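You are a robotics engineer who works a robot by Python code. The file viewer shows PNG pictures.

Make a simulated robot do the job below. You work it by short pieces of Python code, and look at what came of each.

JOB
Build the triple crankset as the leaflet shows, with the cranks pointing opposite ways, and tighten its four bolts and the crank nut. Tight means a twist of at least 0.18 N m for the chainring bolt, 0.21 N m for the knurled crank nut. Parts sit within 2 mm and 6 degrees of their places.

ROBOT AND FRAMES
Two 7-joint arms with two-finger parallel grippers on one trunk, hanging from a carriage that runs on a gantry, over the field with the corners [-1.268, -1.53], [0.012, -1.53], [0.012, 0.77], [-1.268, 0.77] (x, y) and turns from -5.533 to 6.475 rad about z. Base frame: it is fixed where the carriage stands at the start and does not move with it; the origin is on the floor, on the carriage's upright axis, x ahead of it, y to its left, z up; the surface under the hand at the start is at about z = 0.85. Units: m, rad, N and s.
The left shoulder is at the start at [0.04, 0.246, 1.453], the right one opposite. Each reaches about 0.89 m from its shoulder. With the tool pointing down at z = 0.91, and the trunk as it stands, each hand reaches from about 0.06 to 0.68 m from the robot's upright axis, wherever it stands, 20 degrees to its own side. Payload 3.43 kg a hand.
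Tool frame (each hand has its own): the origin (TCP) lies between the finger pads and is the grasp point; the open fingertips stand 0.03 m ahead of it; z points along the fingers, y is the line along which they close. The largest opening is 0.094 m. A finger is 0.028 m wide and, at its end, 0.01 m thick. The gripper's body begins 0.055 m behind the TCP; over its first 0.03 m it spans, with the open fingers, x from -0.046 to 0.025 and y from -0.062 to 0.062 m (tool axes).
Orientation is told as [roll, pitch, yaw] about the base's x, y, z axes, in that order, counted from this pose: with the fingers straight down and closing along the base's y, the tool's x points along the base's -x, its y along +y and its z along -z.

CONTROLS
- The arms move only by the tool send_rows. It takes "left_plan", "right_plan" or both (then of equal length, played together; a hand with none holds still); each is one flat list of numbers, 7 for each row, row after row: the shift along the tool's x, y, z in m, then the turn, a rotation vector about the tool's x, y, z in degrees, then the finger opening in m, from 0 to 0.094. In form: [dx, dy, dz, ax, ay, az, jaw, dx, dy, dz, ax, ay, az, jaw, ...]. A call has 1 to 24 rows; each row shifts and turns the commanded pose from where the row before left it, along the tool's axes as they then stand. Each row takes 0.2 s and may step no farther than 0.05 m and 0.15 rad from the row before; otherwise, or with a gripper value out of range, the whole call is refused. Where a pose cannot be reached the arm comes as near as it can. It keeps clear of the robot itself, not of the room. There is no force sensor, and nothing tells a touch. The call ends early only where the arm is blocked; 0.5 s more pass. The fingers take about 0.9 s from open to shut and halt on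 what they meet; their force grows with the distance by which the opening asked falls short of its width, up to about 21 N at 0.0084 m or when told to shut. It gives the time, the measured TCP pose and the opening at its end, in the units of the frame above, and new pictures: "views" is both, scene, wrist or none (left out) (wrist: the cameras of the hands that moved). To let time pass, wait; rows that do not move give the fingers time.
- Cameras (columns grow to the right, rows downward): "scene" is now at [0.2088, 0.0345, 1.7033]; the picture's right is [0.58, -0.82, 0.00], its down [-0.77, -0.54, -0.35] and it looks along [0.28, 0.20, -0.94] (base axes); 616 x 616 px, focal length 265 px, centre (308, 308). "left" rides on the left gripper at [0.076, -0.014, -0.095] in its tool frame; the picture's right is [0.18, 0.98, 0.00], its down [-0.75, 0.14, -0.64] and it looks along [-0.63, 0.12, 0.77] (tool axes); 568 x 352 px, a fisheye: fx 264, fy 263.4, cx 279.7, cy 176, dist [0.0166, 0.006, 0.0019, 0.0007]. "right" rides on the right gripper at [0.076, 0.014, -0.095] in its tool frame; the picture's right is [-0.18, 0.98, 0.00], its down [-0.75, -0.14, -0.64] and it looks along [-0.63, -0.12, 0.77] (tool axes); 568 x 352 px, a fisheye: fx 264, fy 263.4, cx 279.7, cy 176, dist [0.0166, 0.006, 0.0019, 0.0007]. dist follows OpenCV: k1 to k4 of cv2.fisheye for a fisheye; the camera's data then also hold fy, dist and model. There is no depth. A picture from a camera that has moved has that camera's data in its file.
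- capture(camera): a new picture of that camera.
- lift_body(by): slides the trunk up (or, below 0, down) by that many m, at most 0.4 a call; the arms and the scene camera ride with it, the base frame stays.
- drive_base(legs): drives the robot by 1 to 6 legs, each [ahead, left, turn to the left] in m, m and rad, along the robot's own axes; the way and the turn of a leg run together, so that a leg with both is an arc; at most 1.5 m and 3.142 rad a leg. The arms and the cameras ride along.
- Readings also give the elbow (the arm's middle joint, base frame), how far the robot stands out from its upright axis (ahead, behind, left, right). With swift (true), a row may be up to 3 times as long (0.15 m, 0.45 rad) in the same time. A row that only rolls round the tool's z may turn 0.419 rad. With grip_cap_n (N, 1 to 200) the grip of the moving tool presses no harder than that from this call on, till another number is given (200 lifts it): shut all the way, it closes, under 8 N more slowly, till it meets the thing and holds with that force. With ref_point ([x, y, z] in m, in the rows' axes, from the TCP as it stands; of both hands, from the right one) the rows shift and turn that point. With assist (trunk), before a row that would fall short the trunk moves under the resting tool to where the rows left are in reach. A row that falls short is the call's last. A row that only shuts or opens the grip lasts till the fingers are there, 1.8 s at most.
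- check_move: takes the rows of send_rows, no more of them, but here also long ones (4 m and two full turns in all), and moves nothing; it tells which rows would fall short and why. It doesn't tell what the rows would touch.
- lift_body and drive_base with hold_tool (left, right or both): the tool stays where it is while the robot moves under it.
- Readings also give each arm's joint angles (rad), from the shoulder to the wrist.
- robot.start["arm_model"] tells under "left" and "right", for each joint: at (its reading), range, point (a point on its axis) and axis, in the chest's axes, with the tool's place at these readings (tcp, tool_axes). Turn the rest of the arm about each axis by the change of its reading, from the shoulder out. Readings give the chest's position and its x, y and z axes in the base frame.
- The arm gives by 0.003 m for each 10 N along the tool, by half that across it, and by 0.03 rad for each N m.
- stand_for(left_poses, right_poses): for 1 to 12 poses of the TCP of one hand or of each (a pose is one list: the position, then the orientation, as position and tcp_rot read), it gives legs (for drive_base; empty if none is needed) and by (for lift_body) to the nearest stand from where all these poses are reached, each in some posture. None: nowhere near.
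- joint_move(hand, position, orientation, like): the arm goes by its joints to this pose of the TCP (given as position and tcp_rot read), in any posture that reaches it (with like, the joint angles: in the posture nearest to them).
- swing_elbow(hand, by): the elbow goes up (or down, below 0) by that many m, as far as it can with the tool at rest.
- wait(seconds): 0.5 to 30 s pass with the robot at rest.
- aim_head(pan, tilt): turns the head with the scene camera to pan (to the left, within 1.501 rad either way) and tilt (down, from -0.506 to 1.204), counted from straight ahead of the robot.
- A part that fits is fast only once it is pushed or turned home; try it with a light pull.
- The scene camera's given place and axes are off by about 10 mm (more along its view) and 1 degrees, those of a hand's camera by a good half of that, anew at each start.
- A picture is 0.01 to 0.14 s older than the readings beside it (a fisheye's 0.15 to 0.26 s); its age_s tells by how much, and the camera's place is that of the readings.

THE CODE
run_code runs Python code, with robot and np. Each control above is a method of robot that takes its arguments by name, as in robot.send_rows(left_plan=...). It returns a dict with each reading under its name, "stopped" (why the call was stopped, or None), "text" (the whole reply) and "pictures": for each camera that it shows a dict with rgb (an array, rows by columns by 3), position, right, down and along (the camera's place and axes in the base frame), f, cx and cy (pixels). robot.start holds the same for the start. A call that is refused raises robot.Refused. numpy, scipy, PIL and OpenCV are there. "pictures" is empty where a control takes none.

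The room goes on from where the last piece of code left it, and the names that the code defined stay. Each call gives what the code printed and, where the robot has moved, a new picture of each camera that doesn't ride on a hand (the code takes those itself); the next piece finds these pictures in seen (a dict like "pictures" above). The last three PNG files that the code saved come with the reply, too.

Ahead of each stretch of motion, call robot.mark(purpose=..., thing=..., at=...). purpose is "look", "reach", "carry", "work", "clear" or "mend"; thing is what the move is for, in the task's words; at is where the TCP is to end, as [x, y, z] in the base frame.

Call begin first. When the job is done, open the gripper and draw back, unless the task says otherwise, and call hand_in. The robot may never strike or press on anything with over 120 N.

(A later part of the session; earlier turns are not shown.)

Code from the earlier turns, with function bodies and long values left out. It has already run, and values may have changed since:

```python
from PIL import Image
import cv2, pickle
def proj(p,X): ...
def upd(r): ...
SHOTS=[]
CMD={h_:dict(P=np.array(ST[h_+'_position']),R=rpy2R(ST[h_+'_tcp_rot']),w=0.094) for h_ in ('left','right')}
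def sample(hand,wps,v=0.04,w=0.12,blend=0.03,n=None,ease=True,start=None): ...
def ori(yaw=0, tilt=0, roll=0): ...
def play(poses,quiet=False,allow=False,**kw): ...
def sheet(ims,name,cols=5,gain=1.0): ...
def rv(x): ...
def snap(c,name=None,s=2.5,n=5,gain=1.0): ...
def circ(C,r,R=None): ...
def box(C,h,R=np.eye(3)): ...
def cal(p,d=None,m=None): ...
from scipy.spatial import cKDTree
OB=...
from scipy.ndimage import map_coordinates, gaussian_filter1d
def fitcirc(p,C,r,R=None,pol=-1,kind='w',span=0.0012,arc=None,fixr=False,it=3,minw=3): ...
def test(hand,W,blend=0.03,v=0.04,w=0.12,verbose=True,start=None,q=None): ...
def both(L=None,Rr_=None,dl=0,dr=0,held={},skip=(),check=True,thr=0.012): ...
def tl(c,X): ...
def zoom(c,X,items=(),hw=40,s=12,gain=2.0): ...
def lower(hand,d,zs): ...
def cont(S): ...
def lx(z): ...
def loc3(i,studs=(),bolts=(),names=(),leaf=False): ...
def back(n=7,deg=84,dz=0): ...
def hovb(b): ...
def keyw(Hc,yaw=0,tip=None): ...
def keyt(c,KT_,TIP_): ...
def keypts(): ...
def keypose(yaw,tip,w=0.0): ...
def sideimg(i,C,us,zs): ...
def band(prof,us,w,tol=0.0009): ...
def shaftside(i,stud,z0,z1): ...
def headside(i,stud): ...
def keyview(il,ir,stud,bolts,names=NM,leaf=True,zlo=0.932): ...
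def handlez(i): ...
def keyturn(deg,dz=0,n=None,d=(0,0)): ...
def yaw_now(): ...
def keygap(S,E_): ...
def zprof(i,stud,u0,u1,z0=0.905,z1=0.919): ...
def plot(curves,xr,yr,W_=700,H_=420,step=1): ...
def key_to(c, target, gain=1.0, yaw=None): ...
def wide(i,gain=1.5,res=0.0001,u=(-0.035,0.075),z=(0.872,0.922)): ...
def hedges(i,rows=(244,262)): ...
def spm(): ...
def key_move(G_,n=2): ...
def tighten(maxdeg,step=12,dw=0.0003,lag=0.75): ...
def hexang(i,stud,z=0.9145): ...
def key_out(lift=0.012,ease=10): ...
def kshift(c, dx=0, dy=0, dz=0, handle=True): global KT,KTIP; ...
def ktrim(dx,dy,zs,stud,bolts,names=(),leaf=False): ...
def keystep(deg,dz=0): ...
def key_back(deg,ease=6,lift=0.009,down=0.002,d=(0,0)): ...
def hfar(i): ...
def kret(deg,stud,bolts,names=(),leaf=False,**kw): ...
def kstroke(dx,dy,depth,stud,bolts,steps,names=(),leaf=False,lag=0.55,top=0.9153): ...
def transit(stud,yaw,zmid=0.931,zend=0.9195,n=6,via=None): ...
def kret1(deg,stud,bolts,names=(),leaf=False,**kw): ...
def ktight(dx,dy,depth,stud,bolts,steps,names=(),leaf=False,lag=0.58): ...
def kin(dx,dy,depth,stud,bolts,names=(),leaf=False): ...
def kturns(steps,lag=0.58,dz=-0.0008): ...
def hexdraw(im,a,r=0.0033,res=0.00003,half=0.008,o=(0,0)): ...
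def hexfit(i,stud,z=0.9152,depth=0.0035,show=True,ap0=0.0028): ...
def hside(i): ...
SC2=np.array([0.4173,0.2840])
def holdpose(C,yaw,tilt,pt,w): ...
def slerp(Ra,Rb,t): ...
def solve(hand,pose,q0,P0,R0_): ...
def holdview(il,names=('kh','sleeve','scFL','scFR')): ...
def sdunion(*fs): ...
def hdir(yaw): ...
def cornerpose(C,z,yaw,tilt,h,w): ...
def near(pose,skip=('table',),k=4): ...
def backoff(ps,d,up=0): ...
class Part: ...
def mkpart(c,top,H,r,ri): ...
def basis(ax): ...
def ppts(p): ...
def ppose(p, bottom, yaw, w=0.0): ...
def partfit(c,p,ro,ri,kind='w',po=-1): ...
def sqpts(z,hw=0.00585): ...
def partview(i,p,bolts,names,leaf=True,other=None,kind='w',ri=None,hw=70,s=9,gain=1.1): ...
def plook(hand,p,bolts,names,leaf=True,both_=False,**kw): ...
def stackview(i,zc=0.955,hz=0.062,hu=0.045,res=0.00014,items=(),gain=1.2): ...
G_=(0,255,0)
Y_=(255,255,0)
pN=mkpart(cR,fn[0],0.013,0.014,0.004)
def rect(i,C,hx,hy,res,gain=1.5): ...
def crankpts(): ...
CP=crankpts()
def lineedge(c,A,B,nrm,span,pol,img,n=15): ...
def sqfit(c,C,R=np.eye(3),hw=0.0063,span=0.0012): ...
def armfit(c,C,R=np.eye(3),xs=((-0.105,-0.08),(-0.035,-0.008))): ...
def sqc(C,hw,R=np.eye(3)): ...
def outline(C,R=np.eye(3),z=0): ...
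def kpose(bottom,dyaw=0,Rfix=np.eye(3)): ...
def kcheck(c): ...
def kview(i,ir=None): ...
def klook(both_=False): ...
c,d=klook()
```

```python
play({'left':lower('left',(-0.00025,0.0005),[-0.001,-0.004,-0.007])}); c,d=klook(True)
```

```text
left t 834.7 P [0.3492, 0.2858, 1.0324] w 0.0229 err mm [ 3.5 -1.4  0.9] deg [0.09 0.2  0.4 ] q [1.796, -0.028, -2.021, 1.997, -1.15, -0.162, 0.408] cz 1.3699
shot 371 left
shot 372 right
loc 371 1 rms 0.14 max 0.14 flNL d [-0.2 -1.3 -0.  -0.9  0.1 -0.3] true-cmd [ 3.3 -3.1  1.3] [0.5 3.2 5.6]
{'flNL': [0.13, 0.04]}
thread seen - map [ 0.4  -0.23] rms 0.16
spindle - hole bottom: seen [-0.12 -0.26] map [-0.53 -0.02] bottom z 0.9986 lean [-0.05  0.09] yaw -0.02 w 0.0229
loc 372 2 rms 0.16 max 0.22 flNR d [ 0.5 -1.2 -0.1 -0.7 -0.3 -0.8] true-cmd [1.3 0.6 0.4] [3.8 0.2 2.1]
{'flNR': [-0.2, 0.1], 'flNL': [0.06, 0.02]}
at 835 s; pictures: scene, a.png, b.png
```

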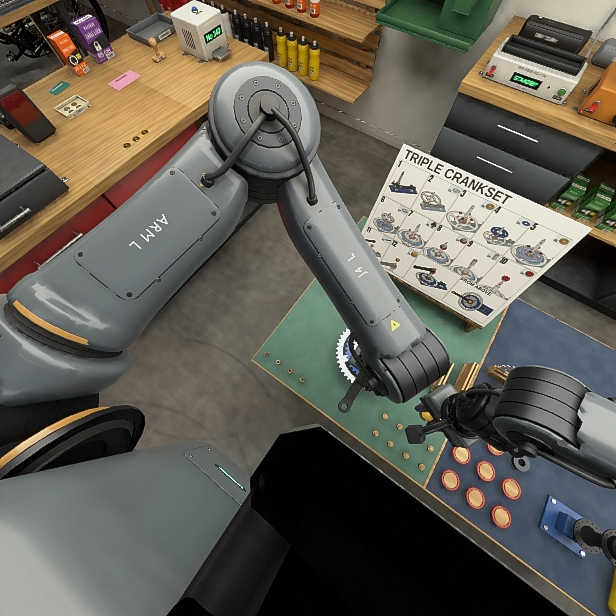

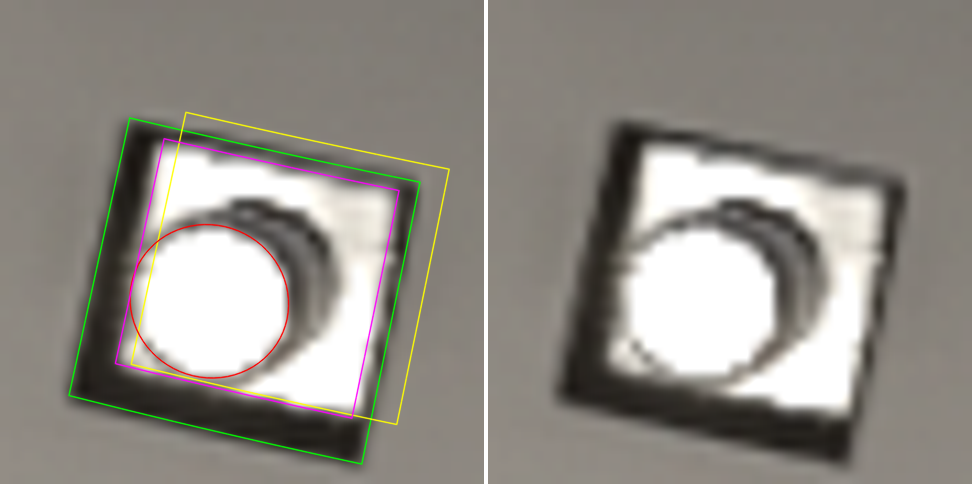

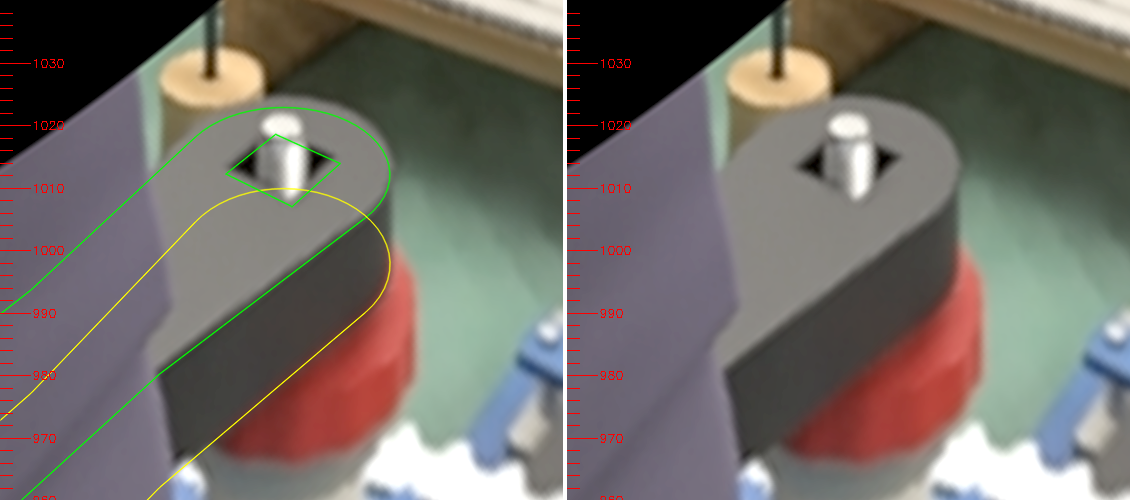

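```python
play({'left':lower('left',(-0.0001,0.0),[-0.003,-0.0053])}); c,d=klook(True)
```

```text
left t 835.8 P [0.3479, 0.2845, 1.0265] w 0.0229 err mm [ 2.3 -2.7  0.3] deg [0.09 0.2  0.4 ] q [1.785, -0.031, -2.03, 1.991, -1.145, -0.173, 0.407] cz 1.37
shot 373 left
shot 374 right
loc 373 1 rms 0.10 max 0.10 flNL d [ 0.8 -0.5 -0.1 -0.4 -0.5 -0.2] true-cmd [ 3.  -3.1  1.2] [1.1 3.  5.8]
{'flNL': [0.07, -0.07]}
thread seen - map [ 0.47 -0.29] rms 0.15
spindle - hole bottom: seen [ 0.3 -0.3] map [-0.17 -0.01] bottom z 0.9932 lean [-0.05  0.05] yaw -0.01 w 0.0229
loc 374 2 rms 0.16 max 0.21 flNR d [ 0.5 -1.2 -0.1 -0.7 -0.3 -0.8] true-cmd [1.2 0.6 0.3] [3.7 0.3 2.1]
{'flNR': [-0.19, 0.09], 'flNL': [0.06, 0.03]}
at 836 s; pictures: scene, a.png, b.png
```

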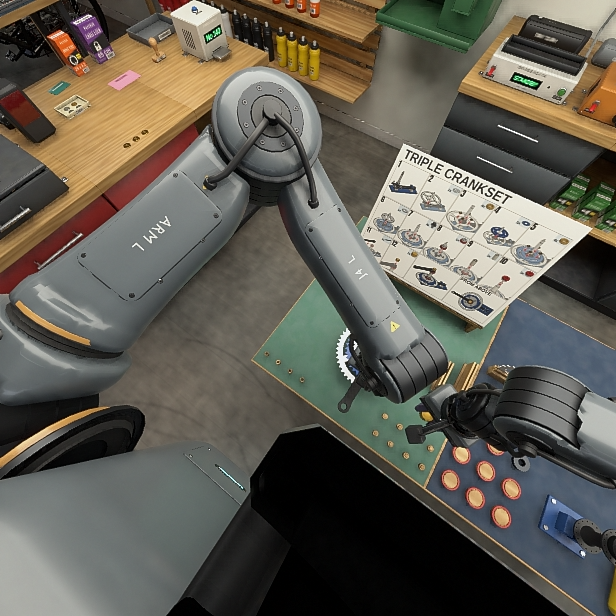

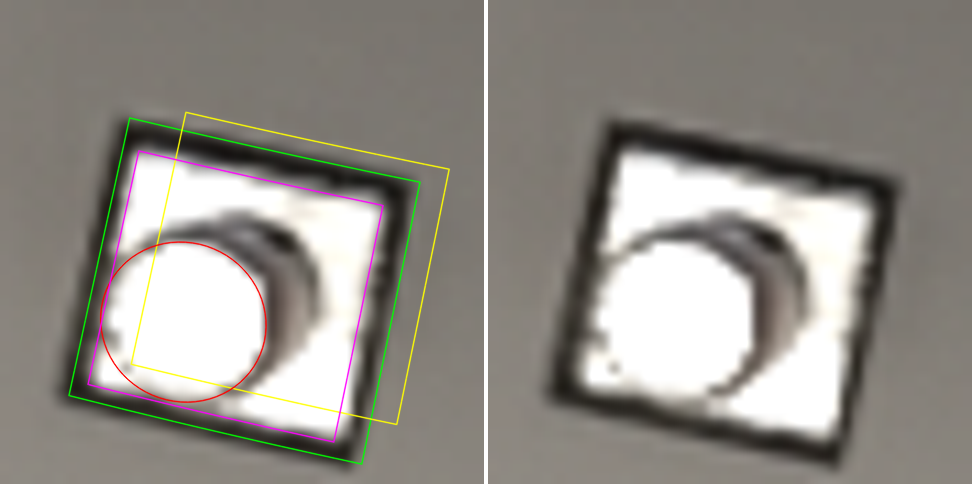

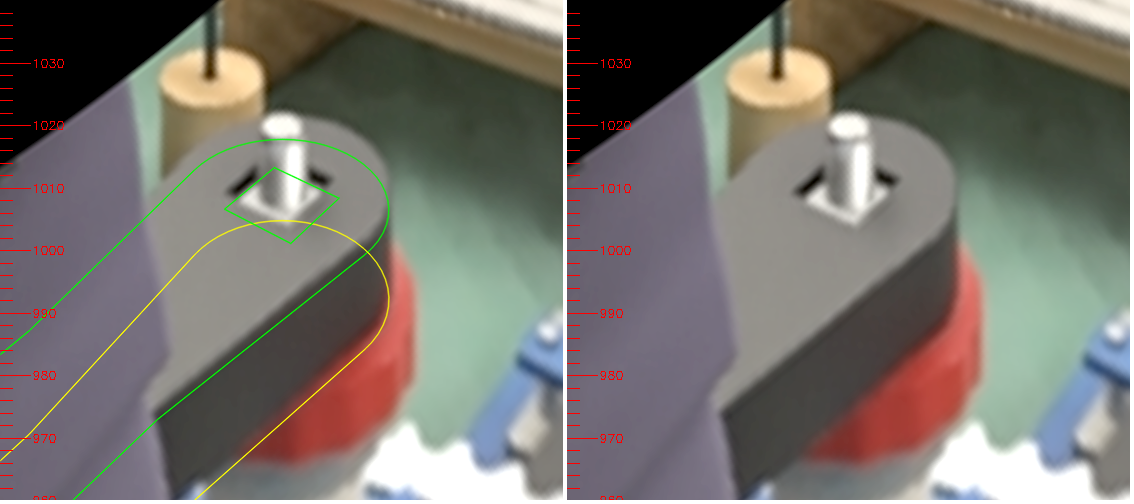

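```python
_t2=cKDTree(np.r_[SC2,1.0095]+CP); OB['crank2']=lambda X:_t2.query(X)[0]
cl=CMD['left']; P0,R0_=cl['P'],cl['R']
SL0=[(P0,R0_,0.034)]
WL=[(P0+[-0.004,0,0.036],R0_,0.034),(np.array([0.375,0.37,1.06]),ori(-180,-7),0.034),(np.array([0.448,0.477,1.01]),ori(-180),0.034),(np.array([0.448,0.477,0.975]),ori(-180),0.034)]
SL=SL0+sample('left',WL,v=0.03,blend=0.015,start=cont(SL0)); test('left',WL)
def npose(bottom,yaw,w=0.0):
    R=ori(yaw); return (np.array(bottom,float)-R@np.r_[pN.top[:2],pN.top[2]+pN.H],R,w)
eR=np.array([0.0012,0.001,0.001])
WR=[npose((0.385,0.22,1.045),342),npose(np.r_[SC2,1.058]-eR,345),npose(np.r_[SC2,1.048]-eR,345)]
SR=sample('right',WR,v=0.028,blend=0.015); test('right',WR)
PS=both(SL,SR,dr=len(SL)-4,held={'right':ppts(pN)},thr=0.02); print([near((p[0]+[0.003,-0.003,0],p[1],p[2]),k=1) for p in SL[:6]])
```

```text
q 9 end [ 1.74  0.48 -2.24  1.81 -0.96  0.01 -0.28] minmarg 0.33 at 8 maxstep 0.13 J7 [-0.28  0.43]
o 9 end [ 1.64  0.54 -2.09  1.8  -1.08 -0.05 -0.34] minmarg 0.35 at 2 maxstep 0.14 J7 [-0.34  0.43]
o.1 9 end [ 1.64  0.53 -2.1   1.8  -1.08 -0.04 -0.33] minmarg 0.34 at 2 maxstep 0.14 J7 [-0.33  0.43]
q 6 end [ 1.9   0.19 -2.05  1.87 -1.09  0.2  -2.8 ] minmarg 0.37 at 4 maxstep 0.11 J7 [-2.8  -2.72]
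o 6 end [ 1.94  0.17 -2.09  1.88 -1.04  0.22 -2.78] minmarg 0.35 at 5 maxstep 0.11 J7 [-2.78 -2.72]
o.1 6 end [ 1.92  0.18 -2.06  1.87 -1.07  0.2  -2.79] minmarg 0.36 at 5 maxstep 0.11 J7 [-2.79 -2.72]
left 16 rows; near: {'crank2': (0.0008, 'tip', 1)}
right 16 rows; near: {}
every row is in reach
[[(5.0, 'crank2', 'tip')], [(5.6, 'crank2', 'tip')], [(20.1, 'crank2', 'tip')], [(20.0, 'crank2', 'tip')], [(35.3, 'crank2', 'tip')], [(53.6, 'crank2', 'tip')]]
at 836 s; pictures: scene
```

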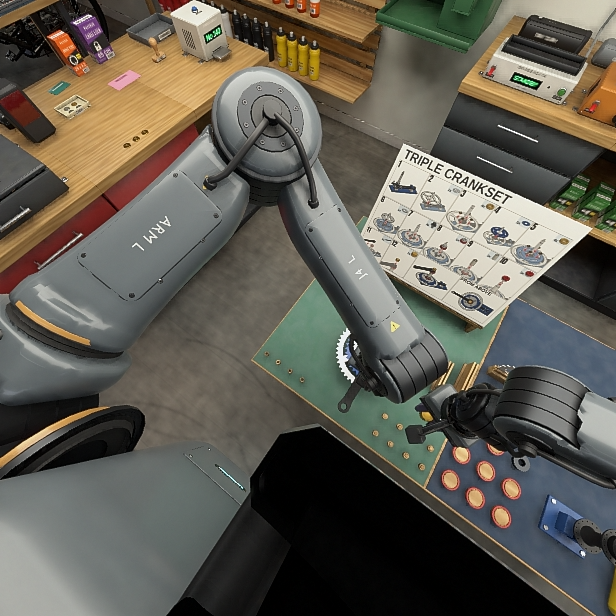

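```python
robot.mark(purpose='clear',thing='loose crank',at=list(np.round(SL[-1][0],4)))
play({'left':SL0}); c,d=klook(True)
```

```text
left t 837.1 P [0.3503, 0.2864, 1.0276] w 0.0341 err mm [ 4.7 -0.8  1.4] deg [0.09 0.2  0.4 ] q [1.787, -0.028, -2.03, 1.99, -1.145, -0.173, 0.403] cz 1.37
shot 375 left
shot 376 right
loc 375 1 rms 0.08 max 0.08 flNL d [-0.2 -0.8 -0.  -0.5  0.1 -0.2] true-cmd [ 4.1 -2.4  1. ] [0.3 3.8 7.1]
{'flNL': [0.08, 0.03]}
thread seen - map [ 0.54 -0.07] rms 0.16
spindle - hole bottom: seen [-0.7  -0.83] map [-1.24 -0.76] bottom z 0.9930 lean [-0.01  0.1 ] yaw 0.06 w 0.0341
loc 376 2 rms 0.17 max 0.23 flNR d [ 0.5 -1.2 -0.1 -0.7 -0.3 -0.8] true-cmd [1.4 0.6 0.4] [3.8 0.2 2.1]
{'flNR': [-0.2, 0.1], 'flNL': [0.07, 0.03]}
at 838 s; pictures: scene, a.png, b.png
```

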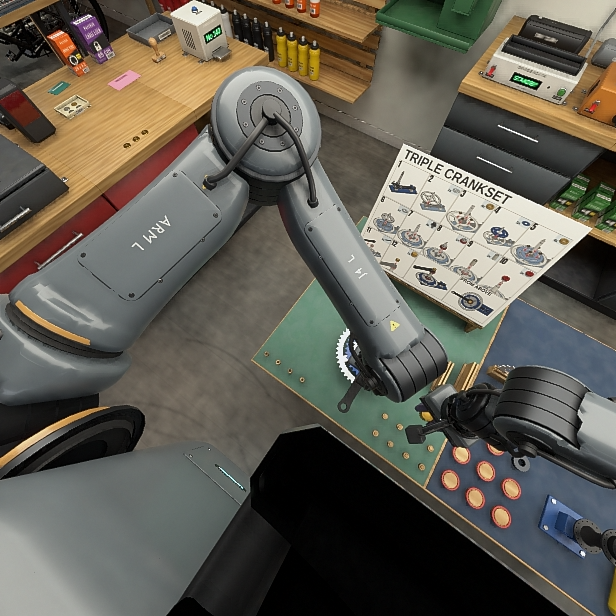

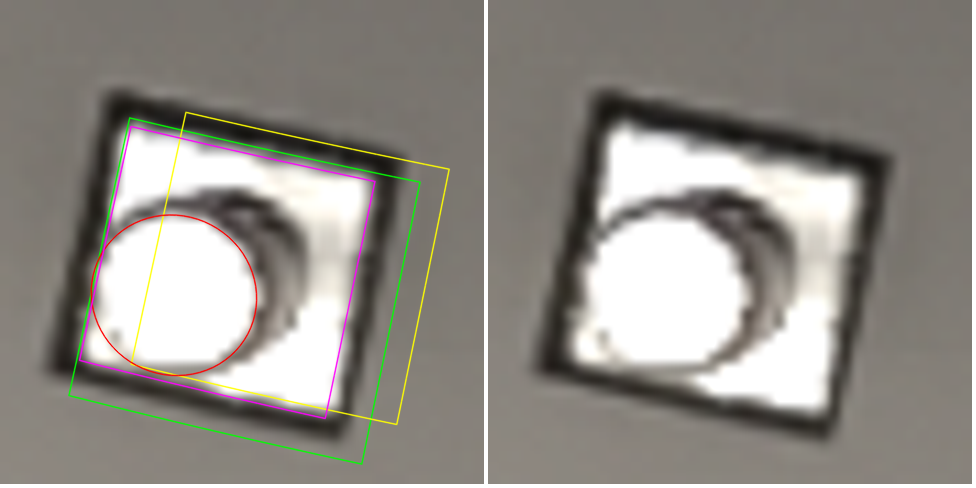

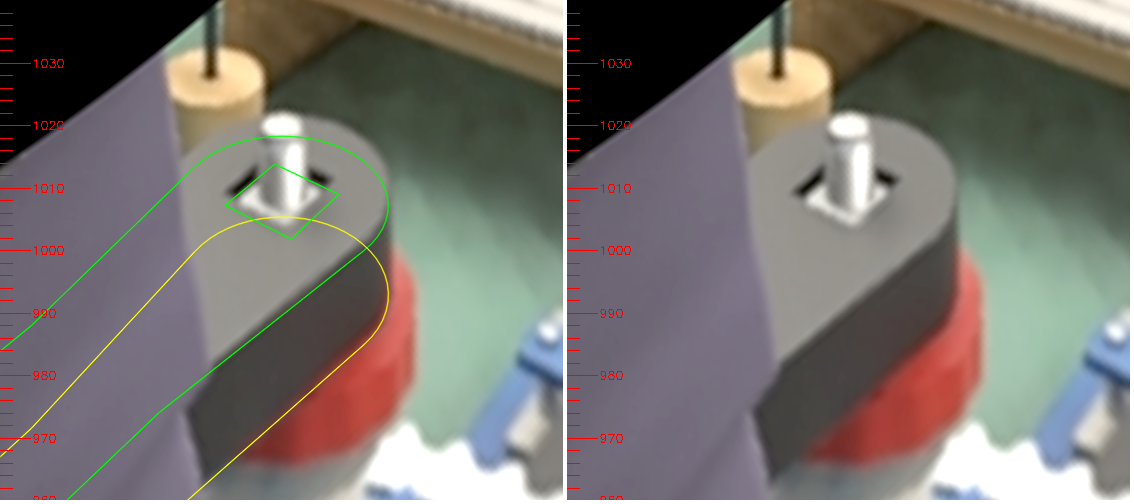

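```python
robot.mark(purpose='carry',thing='knurled crank nut',at=list(np.round(SR[-1][0],4)))
play({k:v[1:] for k,v in PS.items()}); upd(robot.wait(seconds=0.5)); pl=snap('left'); pr=snap('right')
Image.fromarray(np.vstack([pl['rgb'][::-1,::-1],pr['rgb'][::-1,::-1]])).resize((1136,1408),Image.BICUBIC).save('b.png')
```

```text
left t 841.1 P [0.448, 0.4748, 0.9754] w 0.0341 err mm [ 0.  -2.2  0.4] deg [-0.    0.06  0.21] q [1.737, 0.464, -2.238, 1.805, -0.963, 0.019, -0.278] cz 1.3712
right t 841.1 P [0.4164, 0.2858, 1.0827] w 0.0271 err mm [0.5 3.  3.4] deg [ 0.41 -0.47  0.05] q [1.897, 0.201, -2.028, 1.871, -1.101, 0.187, -2.805] cz 1.3712
shot 377 left
shot 378 right
at 842 s; pictures: scene, b.png
```

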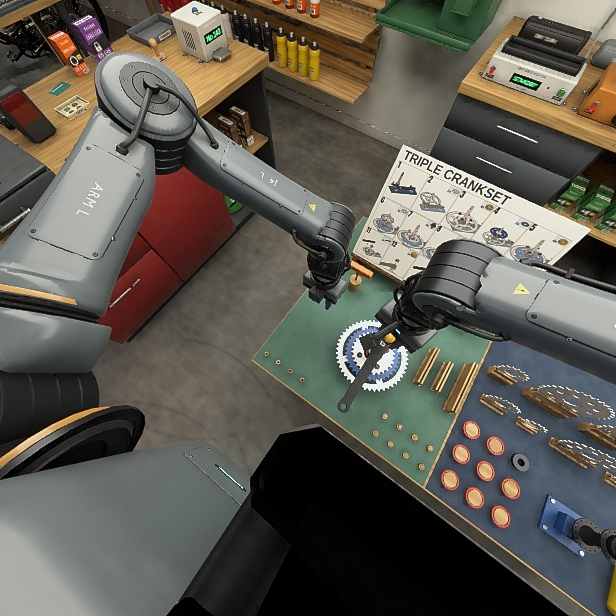

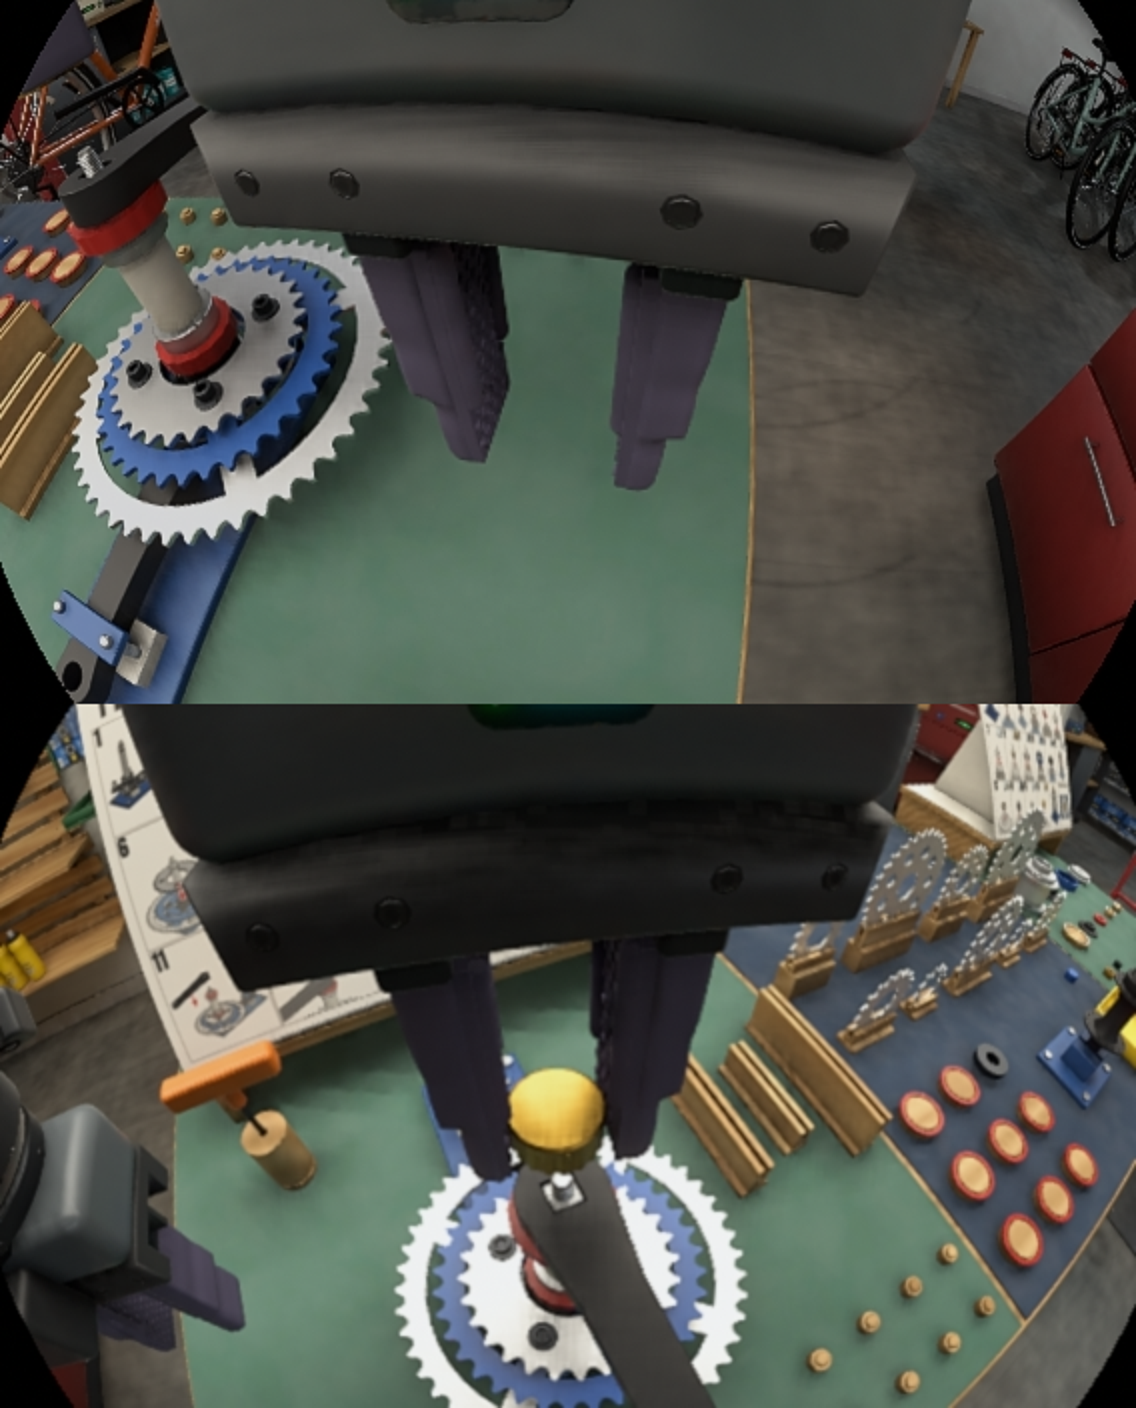

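```python
def nview(ir,il=None,bolts=('stNL','stFL'),leaf=True,thread=False):
    c=loc3(ir,[],bolts,(),leaf); Rk=c['R']@basis(pN.ax); T=c['P']+c['R']@pN.top; B=T-Rk[:,2]*pN.H
    fn=fitcirc(c,T,0.0132,Rk,-1,'brass',0.0015)
    if fn: print('nut in tool - model',np.round((tl(c,fn[0])-pN.top)*1000,2),'r %.2f'%(fn[1]*1000))
    d=np.r_[SC2-B[:2],B[2]]; print('spindle - nut bottom',np.round(d[:2]*1000,2),'bottom z %.4f'%B[2],'lean',np.round(np.degrees(Rk[:2,2]),2),'w',SHOTS[ir]['w'])
    it=[(circ(T,0.0133,Rk),G_),(circ(B,0.014,Rk),Y_),(circ(np.r_[SC2,1.0203],0.0033),(255,0,0)),(sqpts(1.0075,0.0055),(255,0,255))]
    ims=[zoom(c,B-[0,0,0.004],it,90,7,1.6),zoom(c,B-[0,0,0.004],[],90,7,1.6)]
    if il is not None:
        loc3(il,[],['stNL','stFL','stFR'],(),False)
        it2=it+[(X,(0,255,255)) for sg in (1,-1) for X in box(c['P']+c['R']@[0,sg*(SHOTS[ir]['w']/2+0.00525),0.015],np.array([0.014,0.00525,0.015]),c['R'])]
        ims+=[stackview(il,1.012,0.035,0.035,0.00014,items=it2,gain=1.8),stackview(il,1.012,0.035,0.035,0.00014,gain=1.8)]
    sheet(ims,'a.png',2); return c,d
c,d=nview(378,377)
it=[(outline(np.r_[SC2,1.009]),G_),(outline(np.r_[SC2,0.994]),Y_),(circ(np.r_[SC2,0.994],0.022),(0,255,255))]
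Image.fromarray(np.vstack([stackview(377,1.0,0.03,0.07,0.00013,items=it,gain=2),stackview(377,1.0,0.03,0.07,0.00013,gain=2)])).save('b.png')
```

```text
Traceback (most recent call last):
  File "code409", line 2, in nview
    c=loc3(ir,[],bolts,(),leaf); Rk=c['R']@basis(pN.ax); T=c['P']+c['R']@pN.top; B=T-Rk[:,2]*pN.H
  File "code236", line 16, in loc3
    with contextlib.redirect_stdout(io.StringIO()): loc(i,names,leaf,iters=1)
                                                    ~~~^^^^^^^^^^^^^^^^^^^^^^
  File "code50", line 6, in loc
    if leaf: leafobs(i)
             ~~~~~~~^^^
  File "code34", line 17, in leafobs
    p=cal(i); im,m=rect(p,LO,E1,E2,NU,NV,0.0005); g=cv2.GaussianBlur(cv2.cvtColor(im,cv2.COLOR_RGB2GRAY).astype(np.float32),(0,0),2.0); cnt=0
                   ~~~~^^^^^^^^^^^^^^^^^^^^^^^^^
TypeError: rect() takes from 5 to 6 positional arguments but 7 were given
at 842 s; pictures: none, as the robot has not moved
```

```python
import linecache
rect_top=rect
hits=[k for k,v in linecache.cache.items() if k.startswith('code') and len(v)>2 and any(l.startswith('def rect(') for l in v[2])]; print(hits)
for k in hits:
    L=linecache.cache[k][2]; i=[j for j,l in enumerate(L) if l.startswith('def rect(')][0]; j=i+1
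    while j<len(L) and (L[j].startswith(' ') or not L[j].strip()): j+=1
    src=''.join(L[i:j]); print(k,src[:120])
    if src.split('\n')[0].count(',')>=6: exec(src,globals())
c,d=nview(378,377)
it=[(outline(np.r_[SC2,1.009]),G_),(outline(np.r_[SC2,0.994]),Y_),(circ(np.r_[SC2,0.994],0.022),(0,255,255))]
Image.fromarray(np.vstack([stackview(377,1.0,0.03,0.07,0.00013,items=it,gain=2),stackview(377,1.0,0.03,0.07,0.00013,gain=2)])).save('b.png')
```

```text
['code31', 'code392']
code31 def rect(p,O,E1,E2,nu,nv,res,img=None):
    U,V=np.meshgrid(np.arange(nu)*res,np.arange(nv)*res); P=O+U.reshape(-1,1)*E1
code392 def rect(i,C,hx,hy,res,gain=1.5):
    c=cal(i); U,V=np.meshgrid(np.arange(-hx,hx,res),np.arange(hy,-hy,-res)); P=np.arra
loc 378 1 rms 0.29 max 0.29 flFL d [ 0.7 -1.4  0.3 -1.3 -0.7 -0.3] true-cmd [1.7 1.8 3.9] [ 5.5 -8.1  0.6]
{'flFL': [-0.18, 0.23]}
nut in tool - model [-0.02  0.13  0.  ] r 13.11
spindle - nut bottom [-0.76 -0.96] bottom z 1.0509 lean [-0.55 -0.05] w 0.0271
loc 377 3 rms 0.21 max 0.28 flFR d [-0.3 -0.6  0.4 -0.8 -0.  -0.6] true-cmd [-0.1 -3.3  0.9] [-0.8  2.2  2.9]
{'flNL': [0.14, -0.18], 'flFL': [0.01, 0.02], 'flFR': [-0.1, 0.26]}
at 842 s; pictures: a.png, b.png
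```

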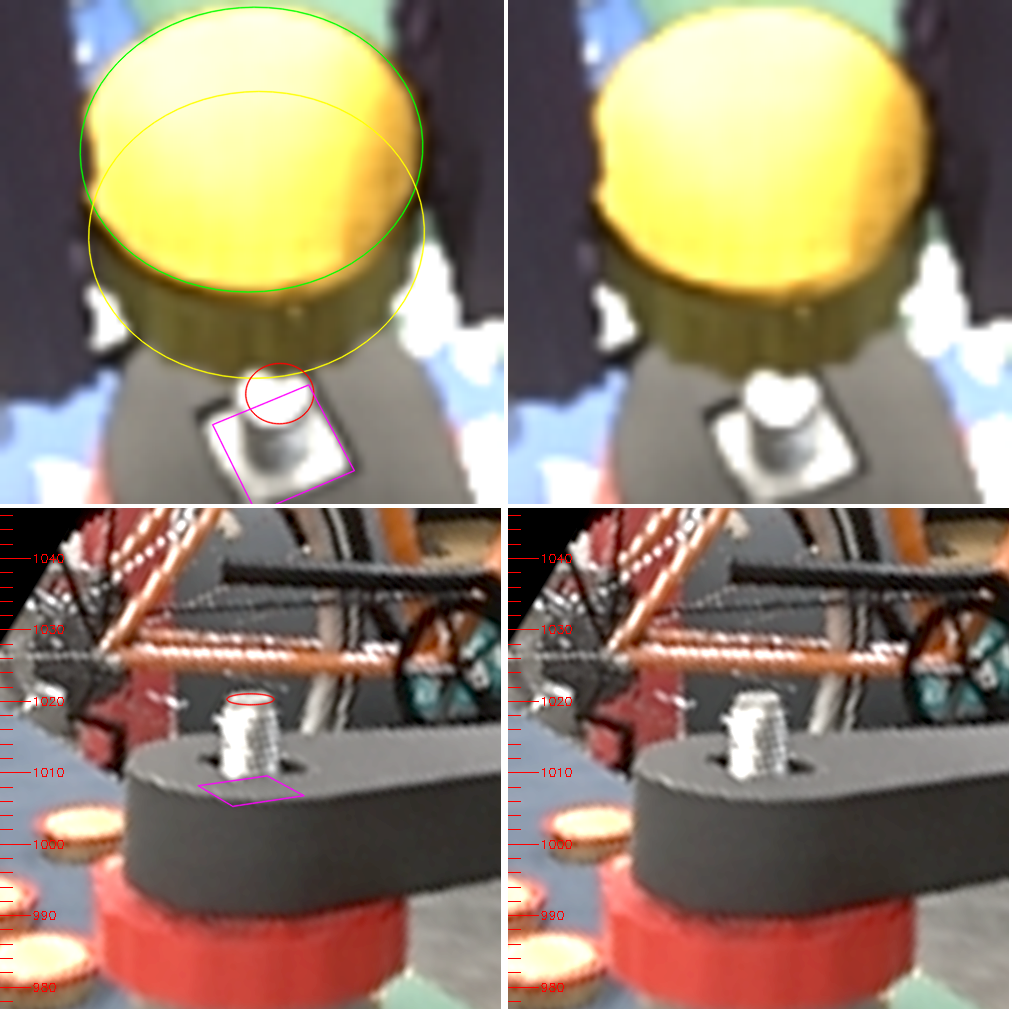

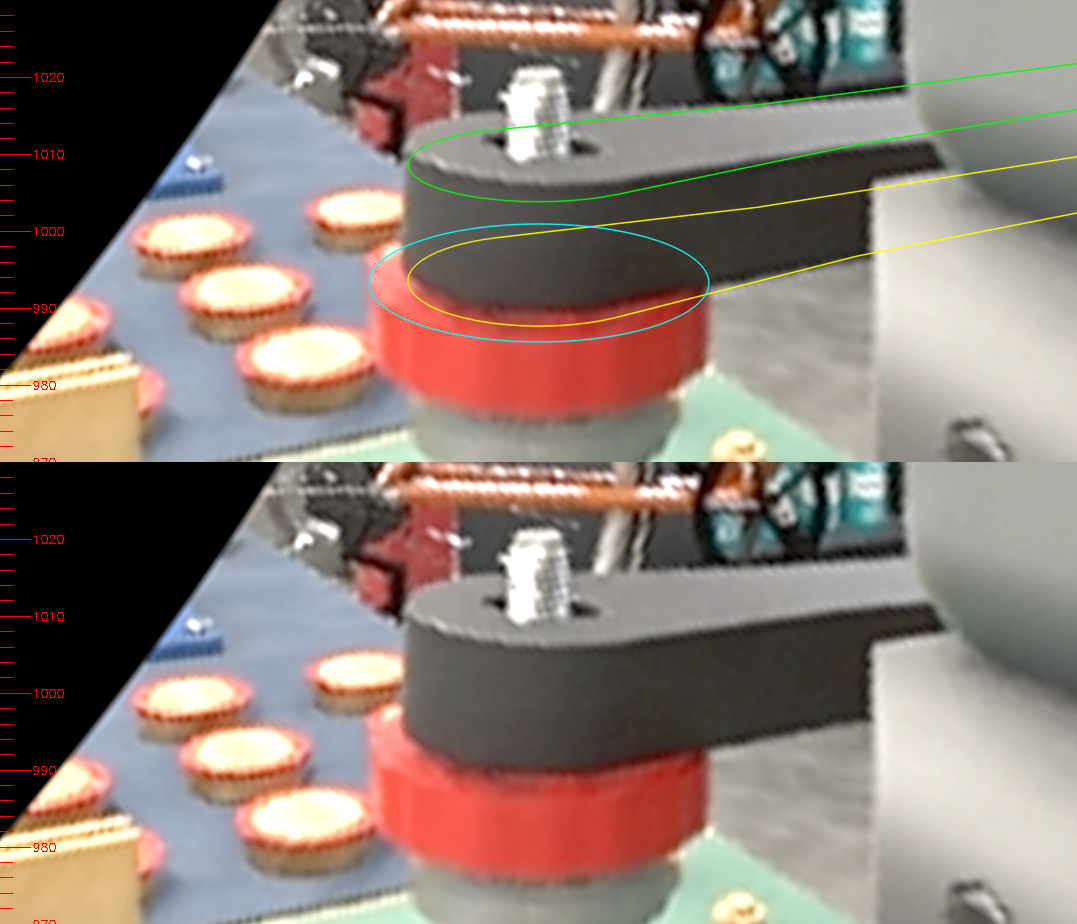

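```python
NB=np.r_[pN.top[:2],pN.top[2]+pN.H]
def nmove(d,zs,rot=(0,0,0)):
    c=CMD['right']; A=c['P']+c['R']@NB; R=rv(np.array(rot,float))@c['R']
    return [(A+np.array([d[0],d[1],z])-R@NB,R,c['w']) for z in zs]
def nlook(**kw):
    upd(robot.wait(seconds=0.5)); a=snap('right'); b=snap('left'); return nview(a['id'],b['id'],**kw)
play({'right':nmove((-0.0006,-0.0005),[-0.008,-0.019,-0.026],(-0.001,0.007,0))}); c,d=nlook()
```

```text
right t 842.5 P [0.4161, 0.2853, 1.0553] w 0.0271 err mm [0.5 3.  2. ] deg [ 0.24 -0.39  0.05] q [1.847, 0.183, -2.061, 1.845, -1.077, 0.148, -2.817] cz 1.3712
shot 379 right
shot 380 left
loc 379 2 rms 0.11 max 0.15 flNL d [-0.5 -1.5 -0.2 -1.3  0.4  0.2] true-cmd [0.9 1.3 2.8] [ 2.1 -7.5  0.8]
{'flNL': [-0.15, 0.05], 'flFL': [-0.04, -0.03]}
nut in tool - model [-0.01  0.12  0.  ] r 13.11
spindle - nut bottom [0.67 0.24] bottom z 1.0238 lean [-0.11  0.2 ] w 0.0271
loc 380 3 rms 0.23 max 0.31 flFR d [-0.3 -0.6  0.4 -0.7 -0.1 -0.6] true-cmd [-0.2 -3.3  0.8] [-0.7  2.2  2.8]
{'flNL': [0.13, -0.21], 'flFL': [0.03, 0.03], 'flFR': [-0.12, 0.28]}
at 843 s; pictures: scene, a.png
```

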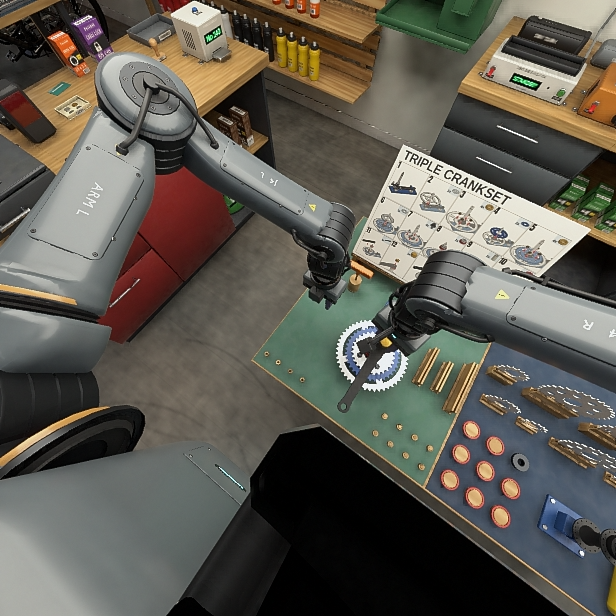

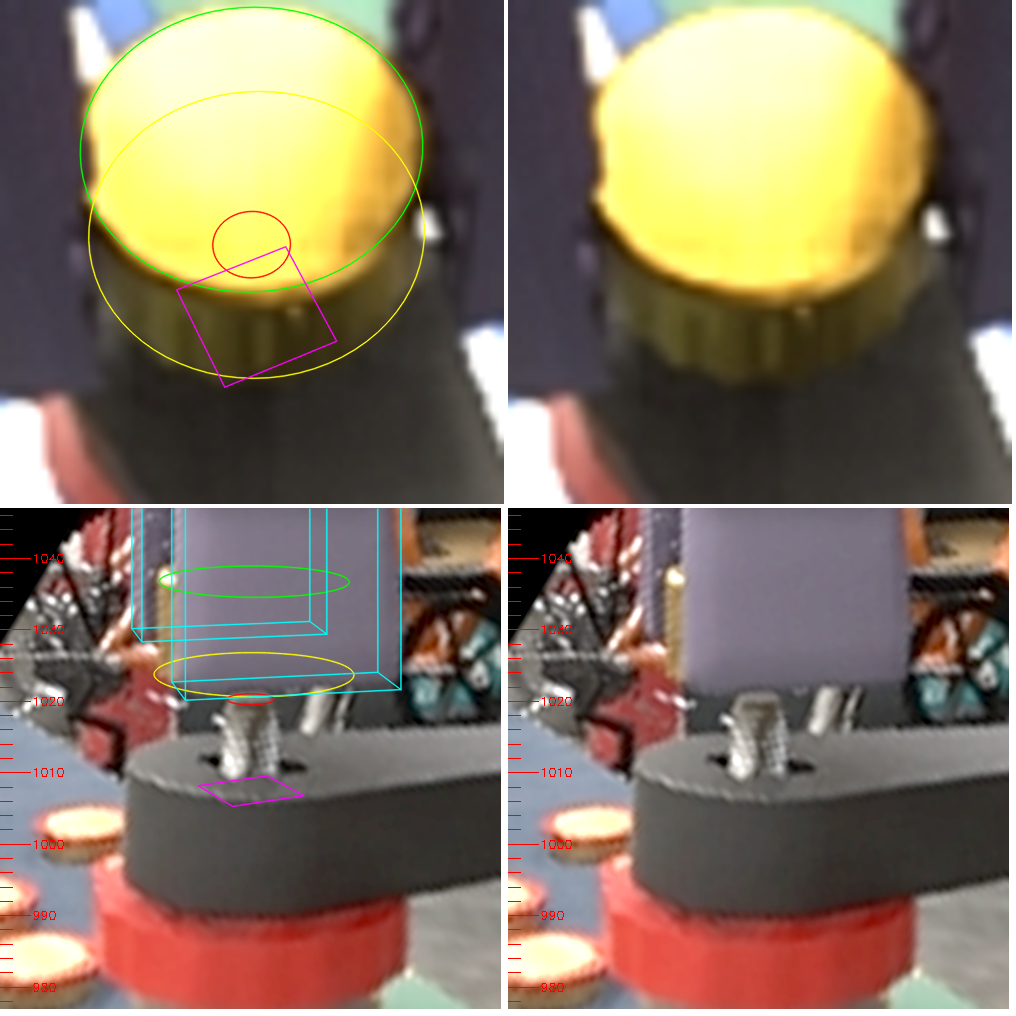

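```python
play({'right':nmove((0.00065,0.00025),[-0.0022])}); c,d=nlook()
```

```text
right t 843.6 P [0.4174, 0.2838, 1.0525] w 0.0271 err mm [1.2 1.2 1.4] deg [ 0.24 -0.39  0.05] q [1.845, 0.182, -2.063, 1.84, -1.077, 0.148, -2.82] cz 1.3712
shot 381 right
shot 382 left
loc 381 1 rms 0.11 max 0.11 flNL d [-0.3 -1.  -0.  -0.8  0.2  0.2] true-cmd [1.6 0.9 2.5] [ 2.5 -7.6 -0. ]
{'flNL': [-0.11, 0.02]}
nut in tool - model [0.01 0.11 0.  ] r 13.11
spindle - nut bottom [-0.73  0.3 ] bottom z 1.0213 lean [-0.12  0.18] w 0.0271
loc 382 3 rms 0.23 max 0.29 flFR d [-0.3 -0.7  0.4 -0.8 -0.  -0.6] true-cmd [-0.2 -3.3  0.8] [-0.8  2.2  2.8]
{'flNL': [0.16, -0.23], 'flFL': [0.02, 0.05], 'flFR': [-0.12, 0.27]}
at 844 s; pictures: scene, a.png
```

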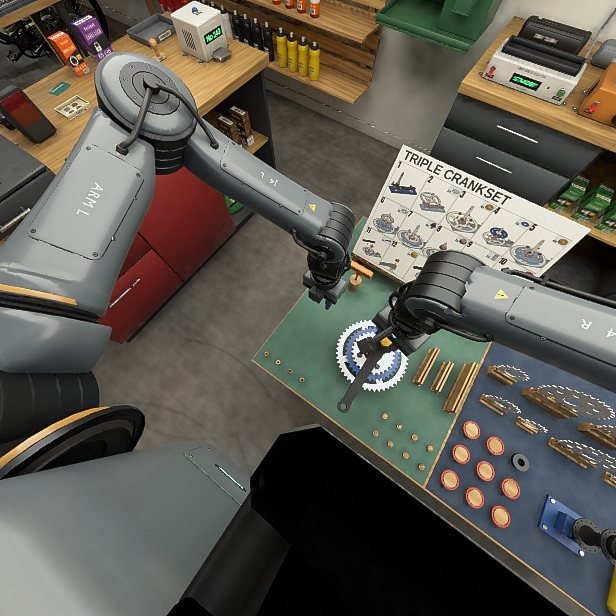

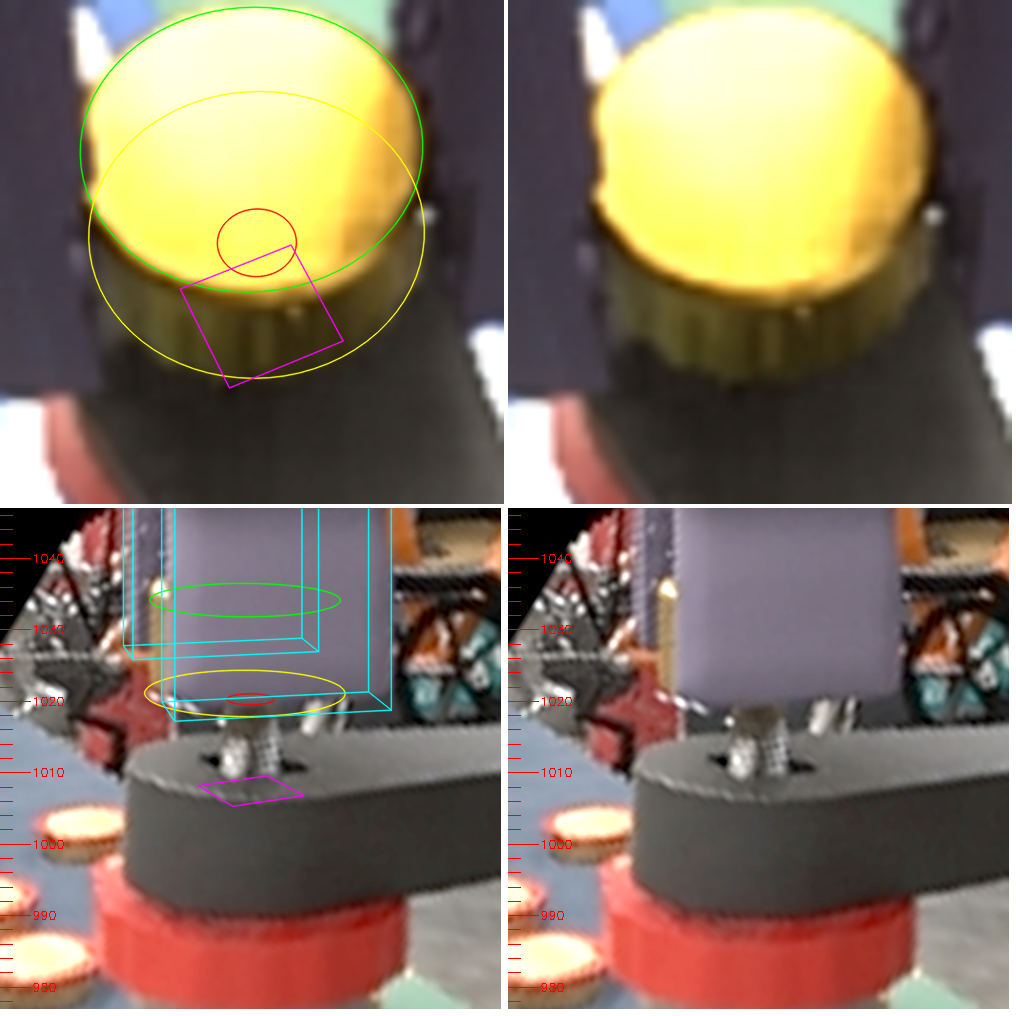

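```python
robot.mark(purpose='carry',thing='knurled crank nut',at=list(np.round(CMD['right']['P']-[0,0,0.005],4)))
play({'right':nmove((-0.00025,0.0002),[-0.0008,-0.0028,-0.0045])}); c,d=nlook()
```

```text
right t 845.0 P [0.4165, 0.2833, 1.0496] w 0.0271 err mm [0.5 0.5 3. ] deg [ 0.21 -0.5   0.05] q [1.836, 0.18, -2.07, 1.834, -1.072, 0.14, -2.822] cz 1.3712
shot 383 right
shot 384 left
loc 383 2 rms 0.13 max 0.17 flNL d [ 0.2 -1.  -0.1 -0.8 -0.1  0.2] true-cmd [1.5 0.5 3.4] [ 3.3 -8.  -0.2]
{'flNL': [-0.1, 0.14], 'flFL': [0.0, -0.07]}
nut in tool - model [0.01 0.1  0.  ] r 13.14
spindle - nut bottom [-0.37  0.54] bottom z 1.0177 lean [-0.14  0.13] w 0.0271
loc 384 3 rms 0.22 max 0.31 flFR d [-0.3 -0.6  0.4 -0.7 -0.  -0.6] true-cmd [-0.2 -3.3  0.8] [-0.7  2.3  2.8]
{'flNL': [0.14, -0.19], 'flFL': [0.03, 0.03], 'flFR': [-0.13, 0.28]}
at 846 s; pictures: scene, a.png
```

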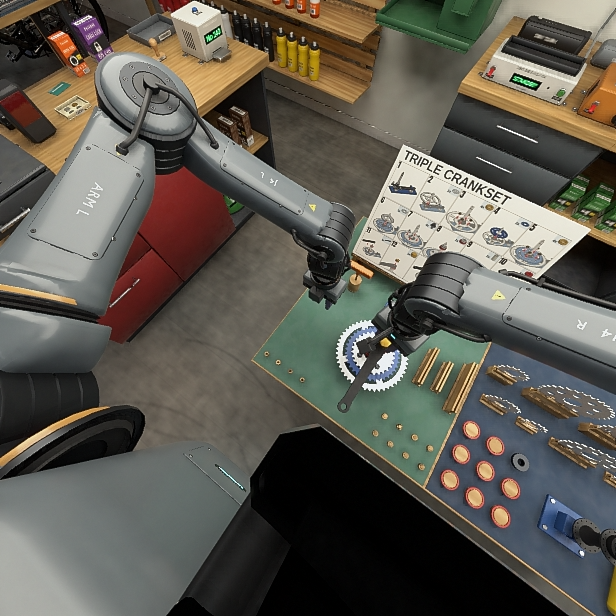

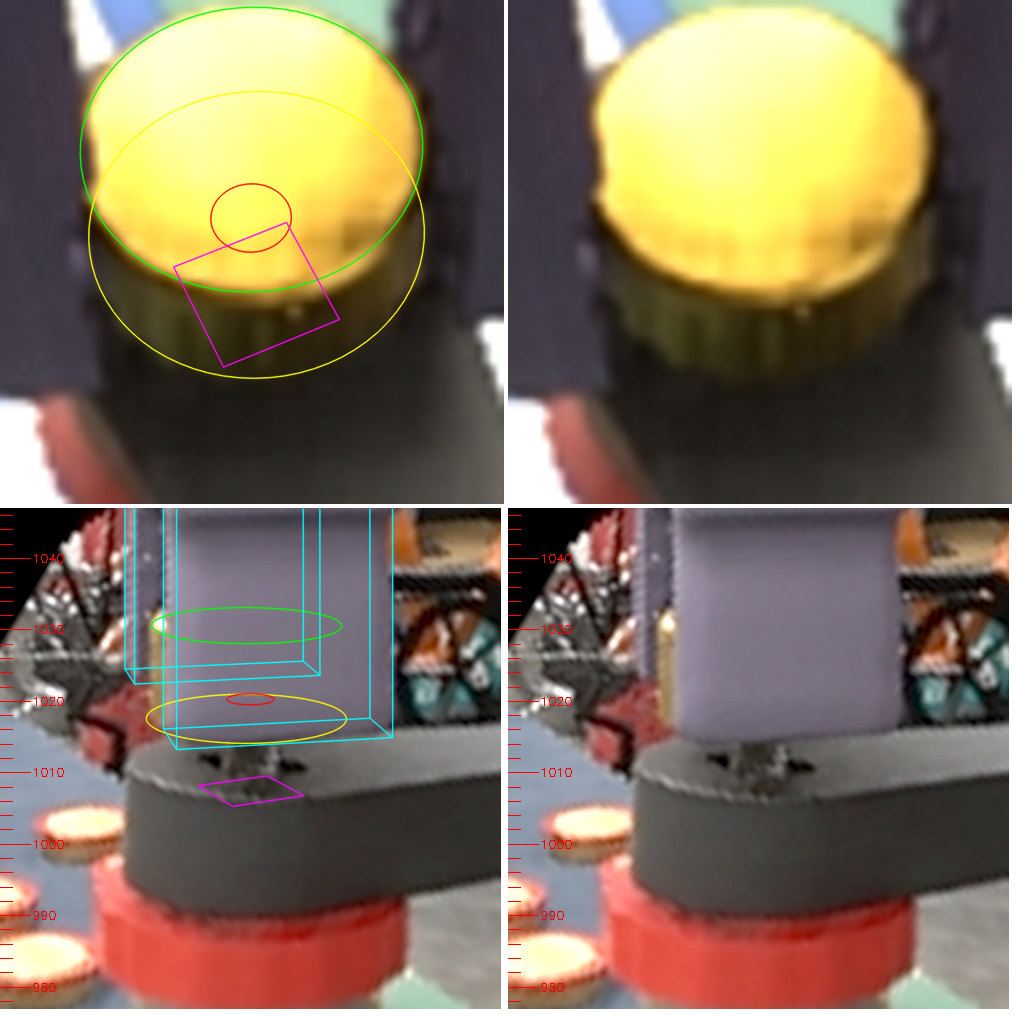

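```python
def sideh(i,u0,u1,z0=1.005,z1=1.04,img='gray'):
    c=cal(i); C=np.r_[SC2,0.0]; v=C-c['position']; v[2]=0; v/=np.linalg.norm(v); e1=np.cross(v,[0,0,1.])
    U,Z=np.meshgrid(np.arange(u0,u1,0.0002),np.arange(z0,z1,0.0001)); uv=proj(c,C+U.reshape(-1,1)*e1+Z.reshape(-1,1)*np.array([0,0,1.])).astype(np.float32)
    return Z[:,0],cv2.remap(c['rgb'],uv[:,0].reshape(U.shape),uv[:,1].reshape(U.shape),cv2.INTER_CUBIC).astype(float).mean(1)
def fingerz(i):
    z,p=sideh(i,0.007,0.015,1.002,1.03); f=p[:,2]-p[:,1]+0.3*p[:,2]; g=gaussian_filter1d(f,3,order=1); j=g.argmax(); return round(z[j],5)
play({'right':nmove((-0.0001,0.0002),[-0.0012,-0.0025])}); c,d=nlook()
print([fingerz(i) for i in (380,382,384,len(SHOTS)-1)])
```

```text
right t 846.3 P [0.4177, 0.2847, 1.0472] w 0.0271 err mm [1.8 1.7 3.1] deg [ 0.29 -0.4   0.04] q [1.831, 0.178, -2.072, 1.831, -1.066, 0.134, -2.824] cz 1.3712
shot 385 right
shot 386 left
loc 385 2 rms 0.15 max 0.20 flNL d [ 0.2 -1.4 -0.1 -1.1 -0.1  0.2] true-cmd [1.7 0.9 3.1] [ 2.7 -8.2  0.2]
{'flNL': [-0.11, 0.16], 'flFL': [-0.03, -0.06]}
nut in tool - model [0.13 0.12 0.  ] r 13.11
spindle - nut bottom [-0.52 -0.04] bottom z 1.0149 lean [-0.15  0.16] w 0.0271
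loc 386 3 rms 0.21 max 0.26 flFR d [-0.3 -0.6  0.4 -0.7 -0.  -0.6] true-cmd [-0.2 -3.3  0.9] [-0.7  2.2  2.8]
{'flNL': [0.15, -0.19], 'flFL': [0.0, 0.03], 'flFR': [-0.09, 0.25]}
[np.float64(1.0229), np.float64(1.0069), np.float64(1.0159), np.float64(1.0115)]
at 847 s; pictures: scene, a.png
```

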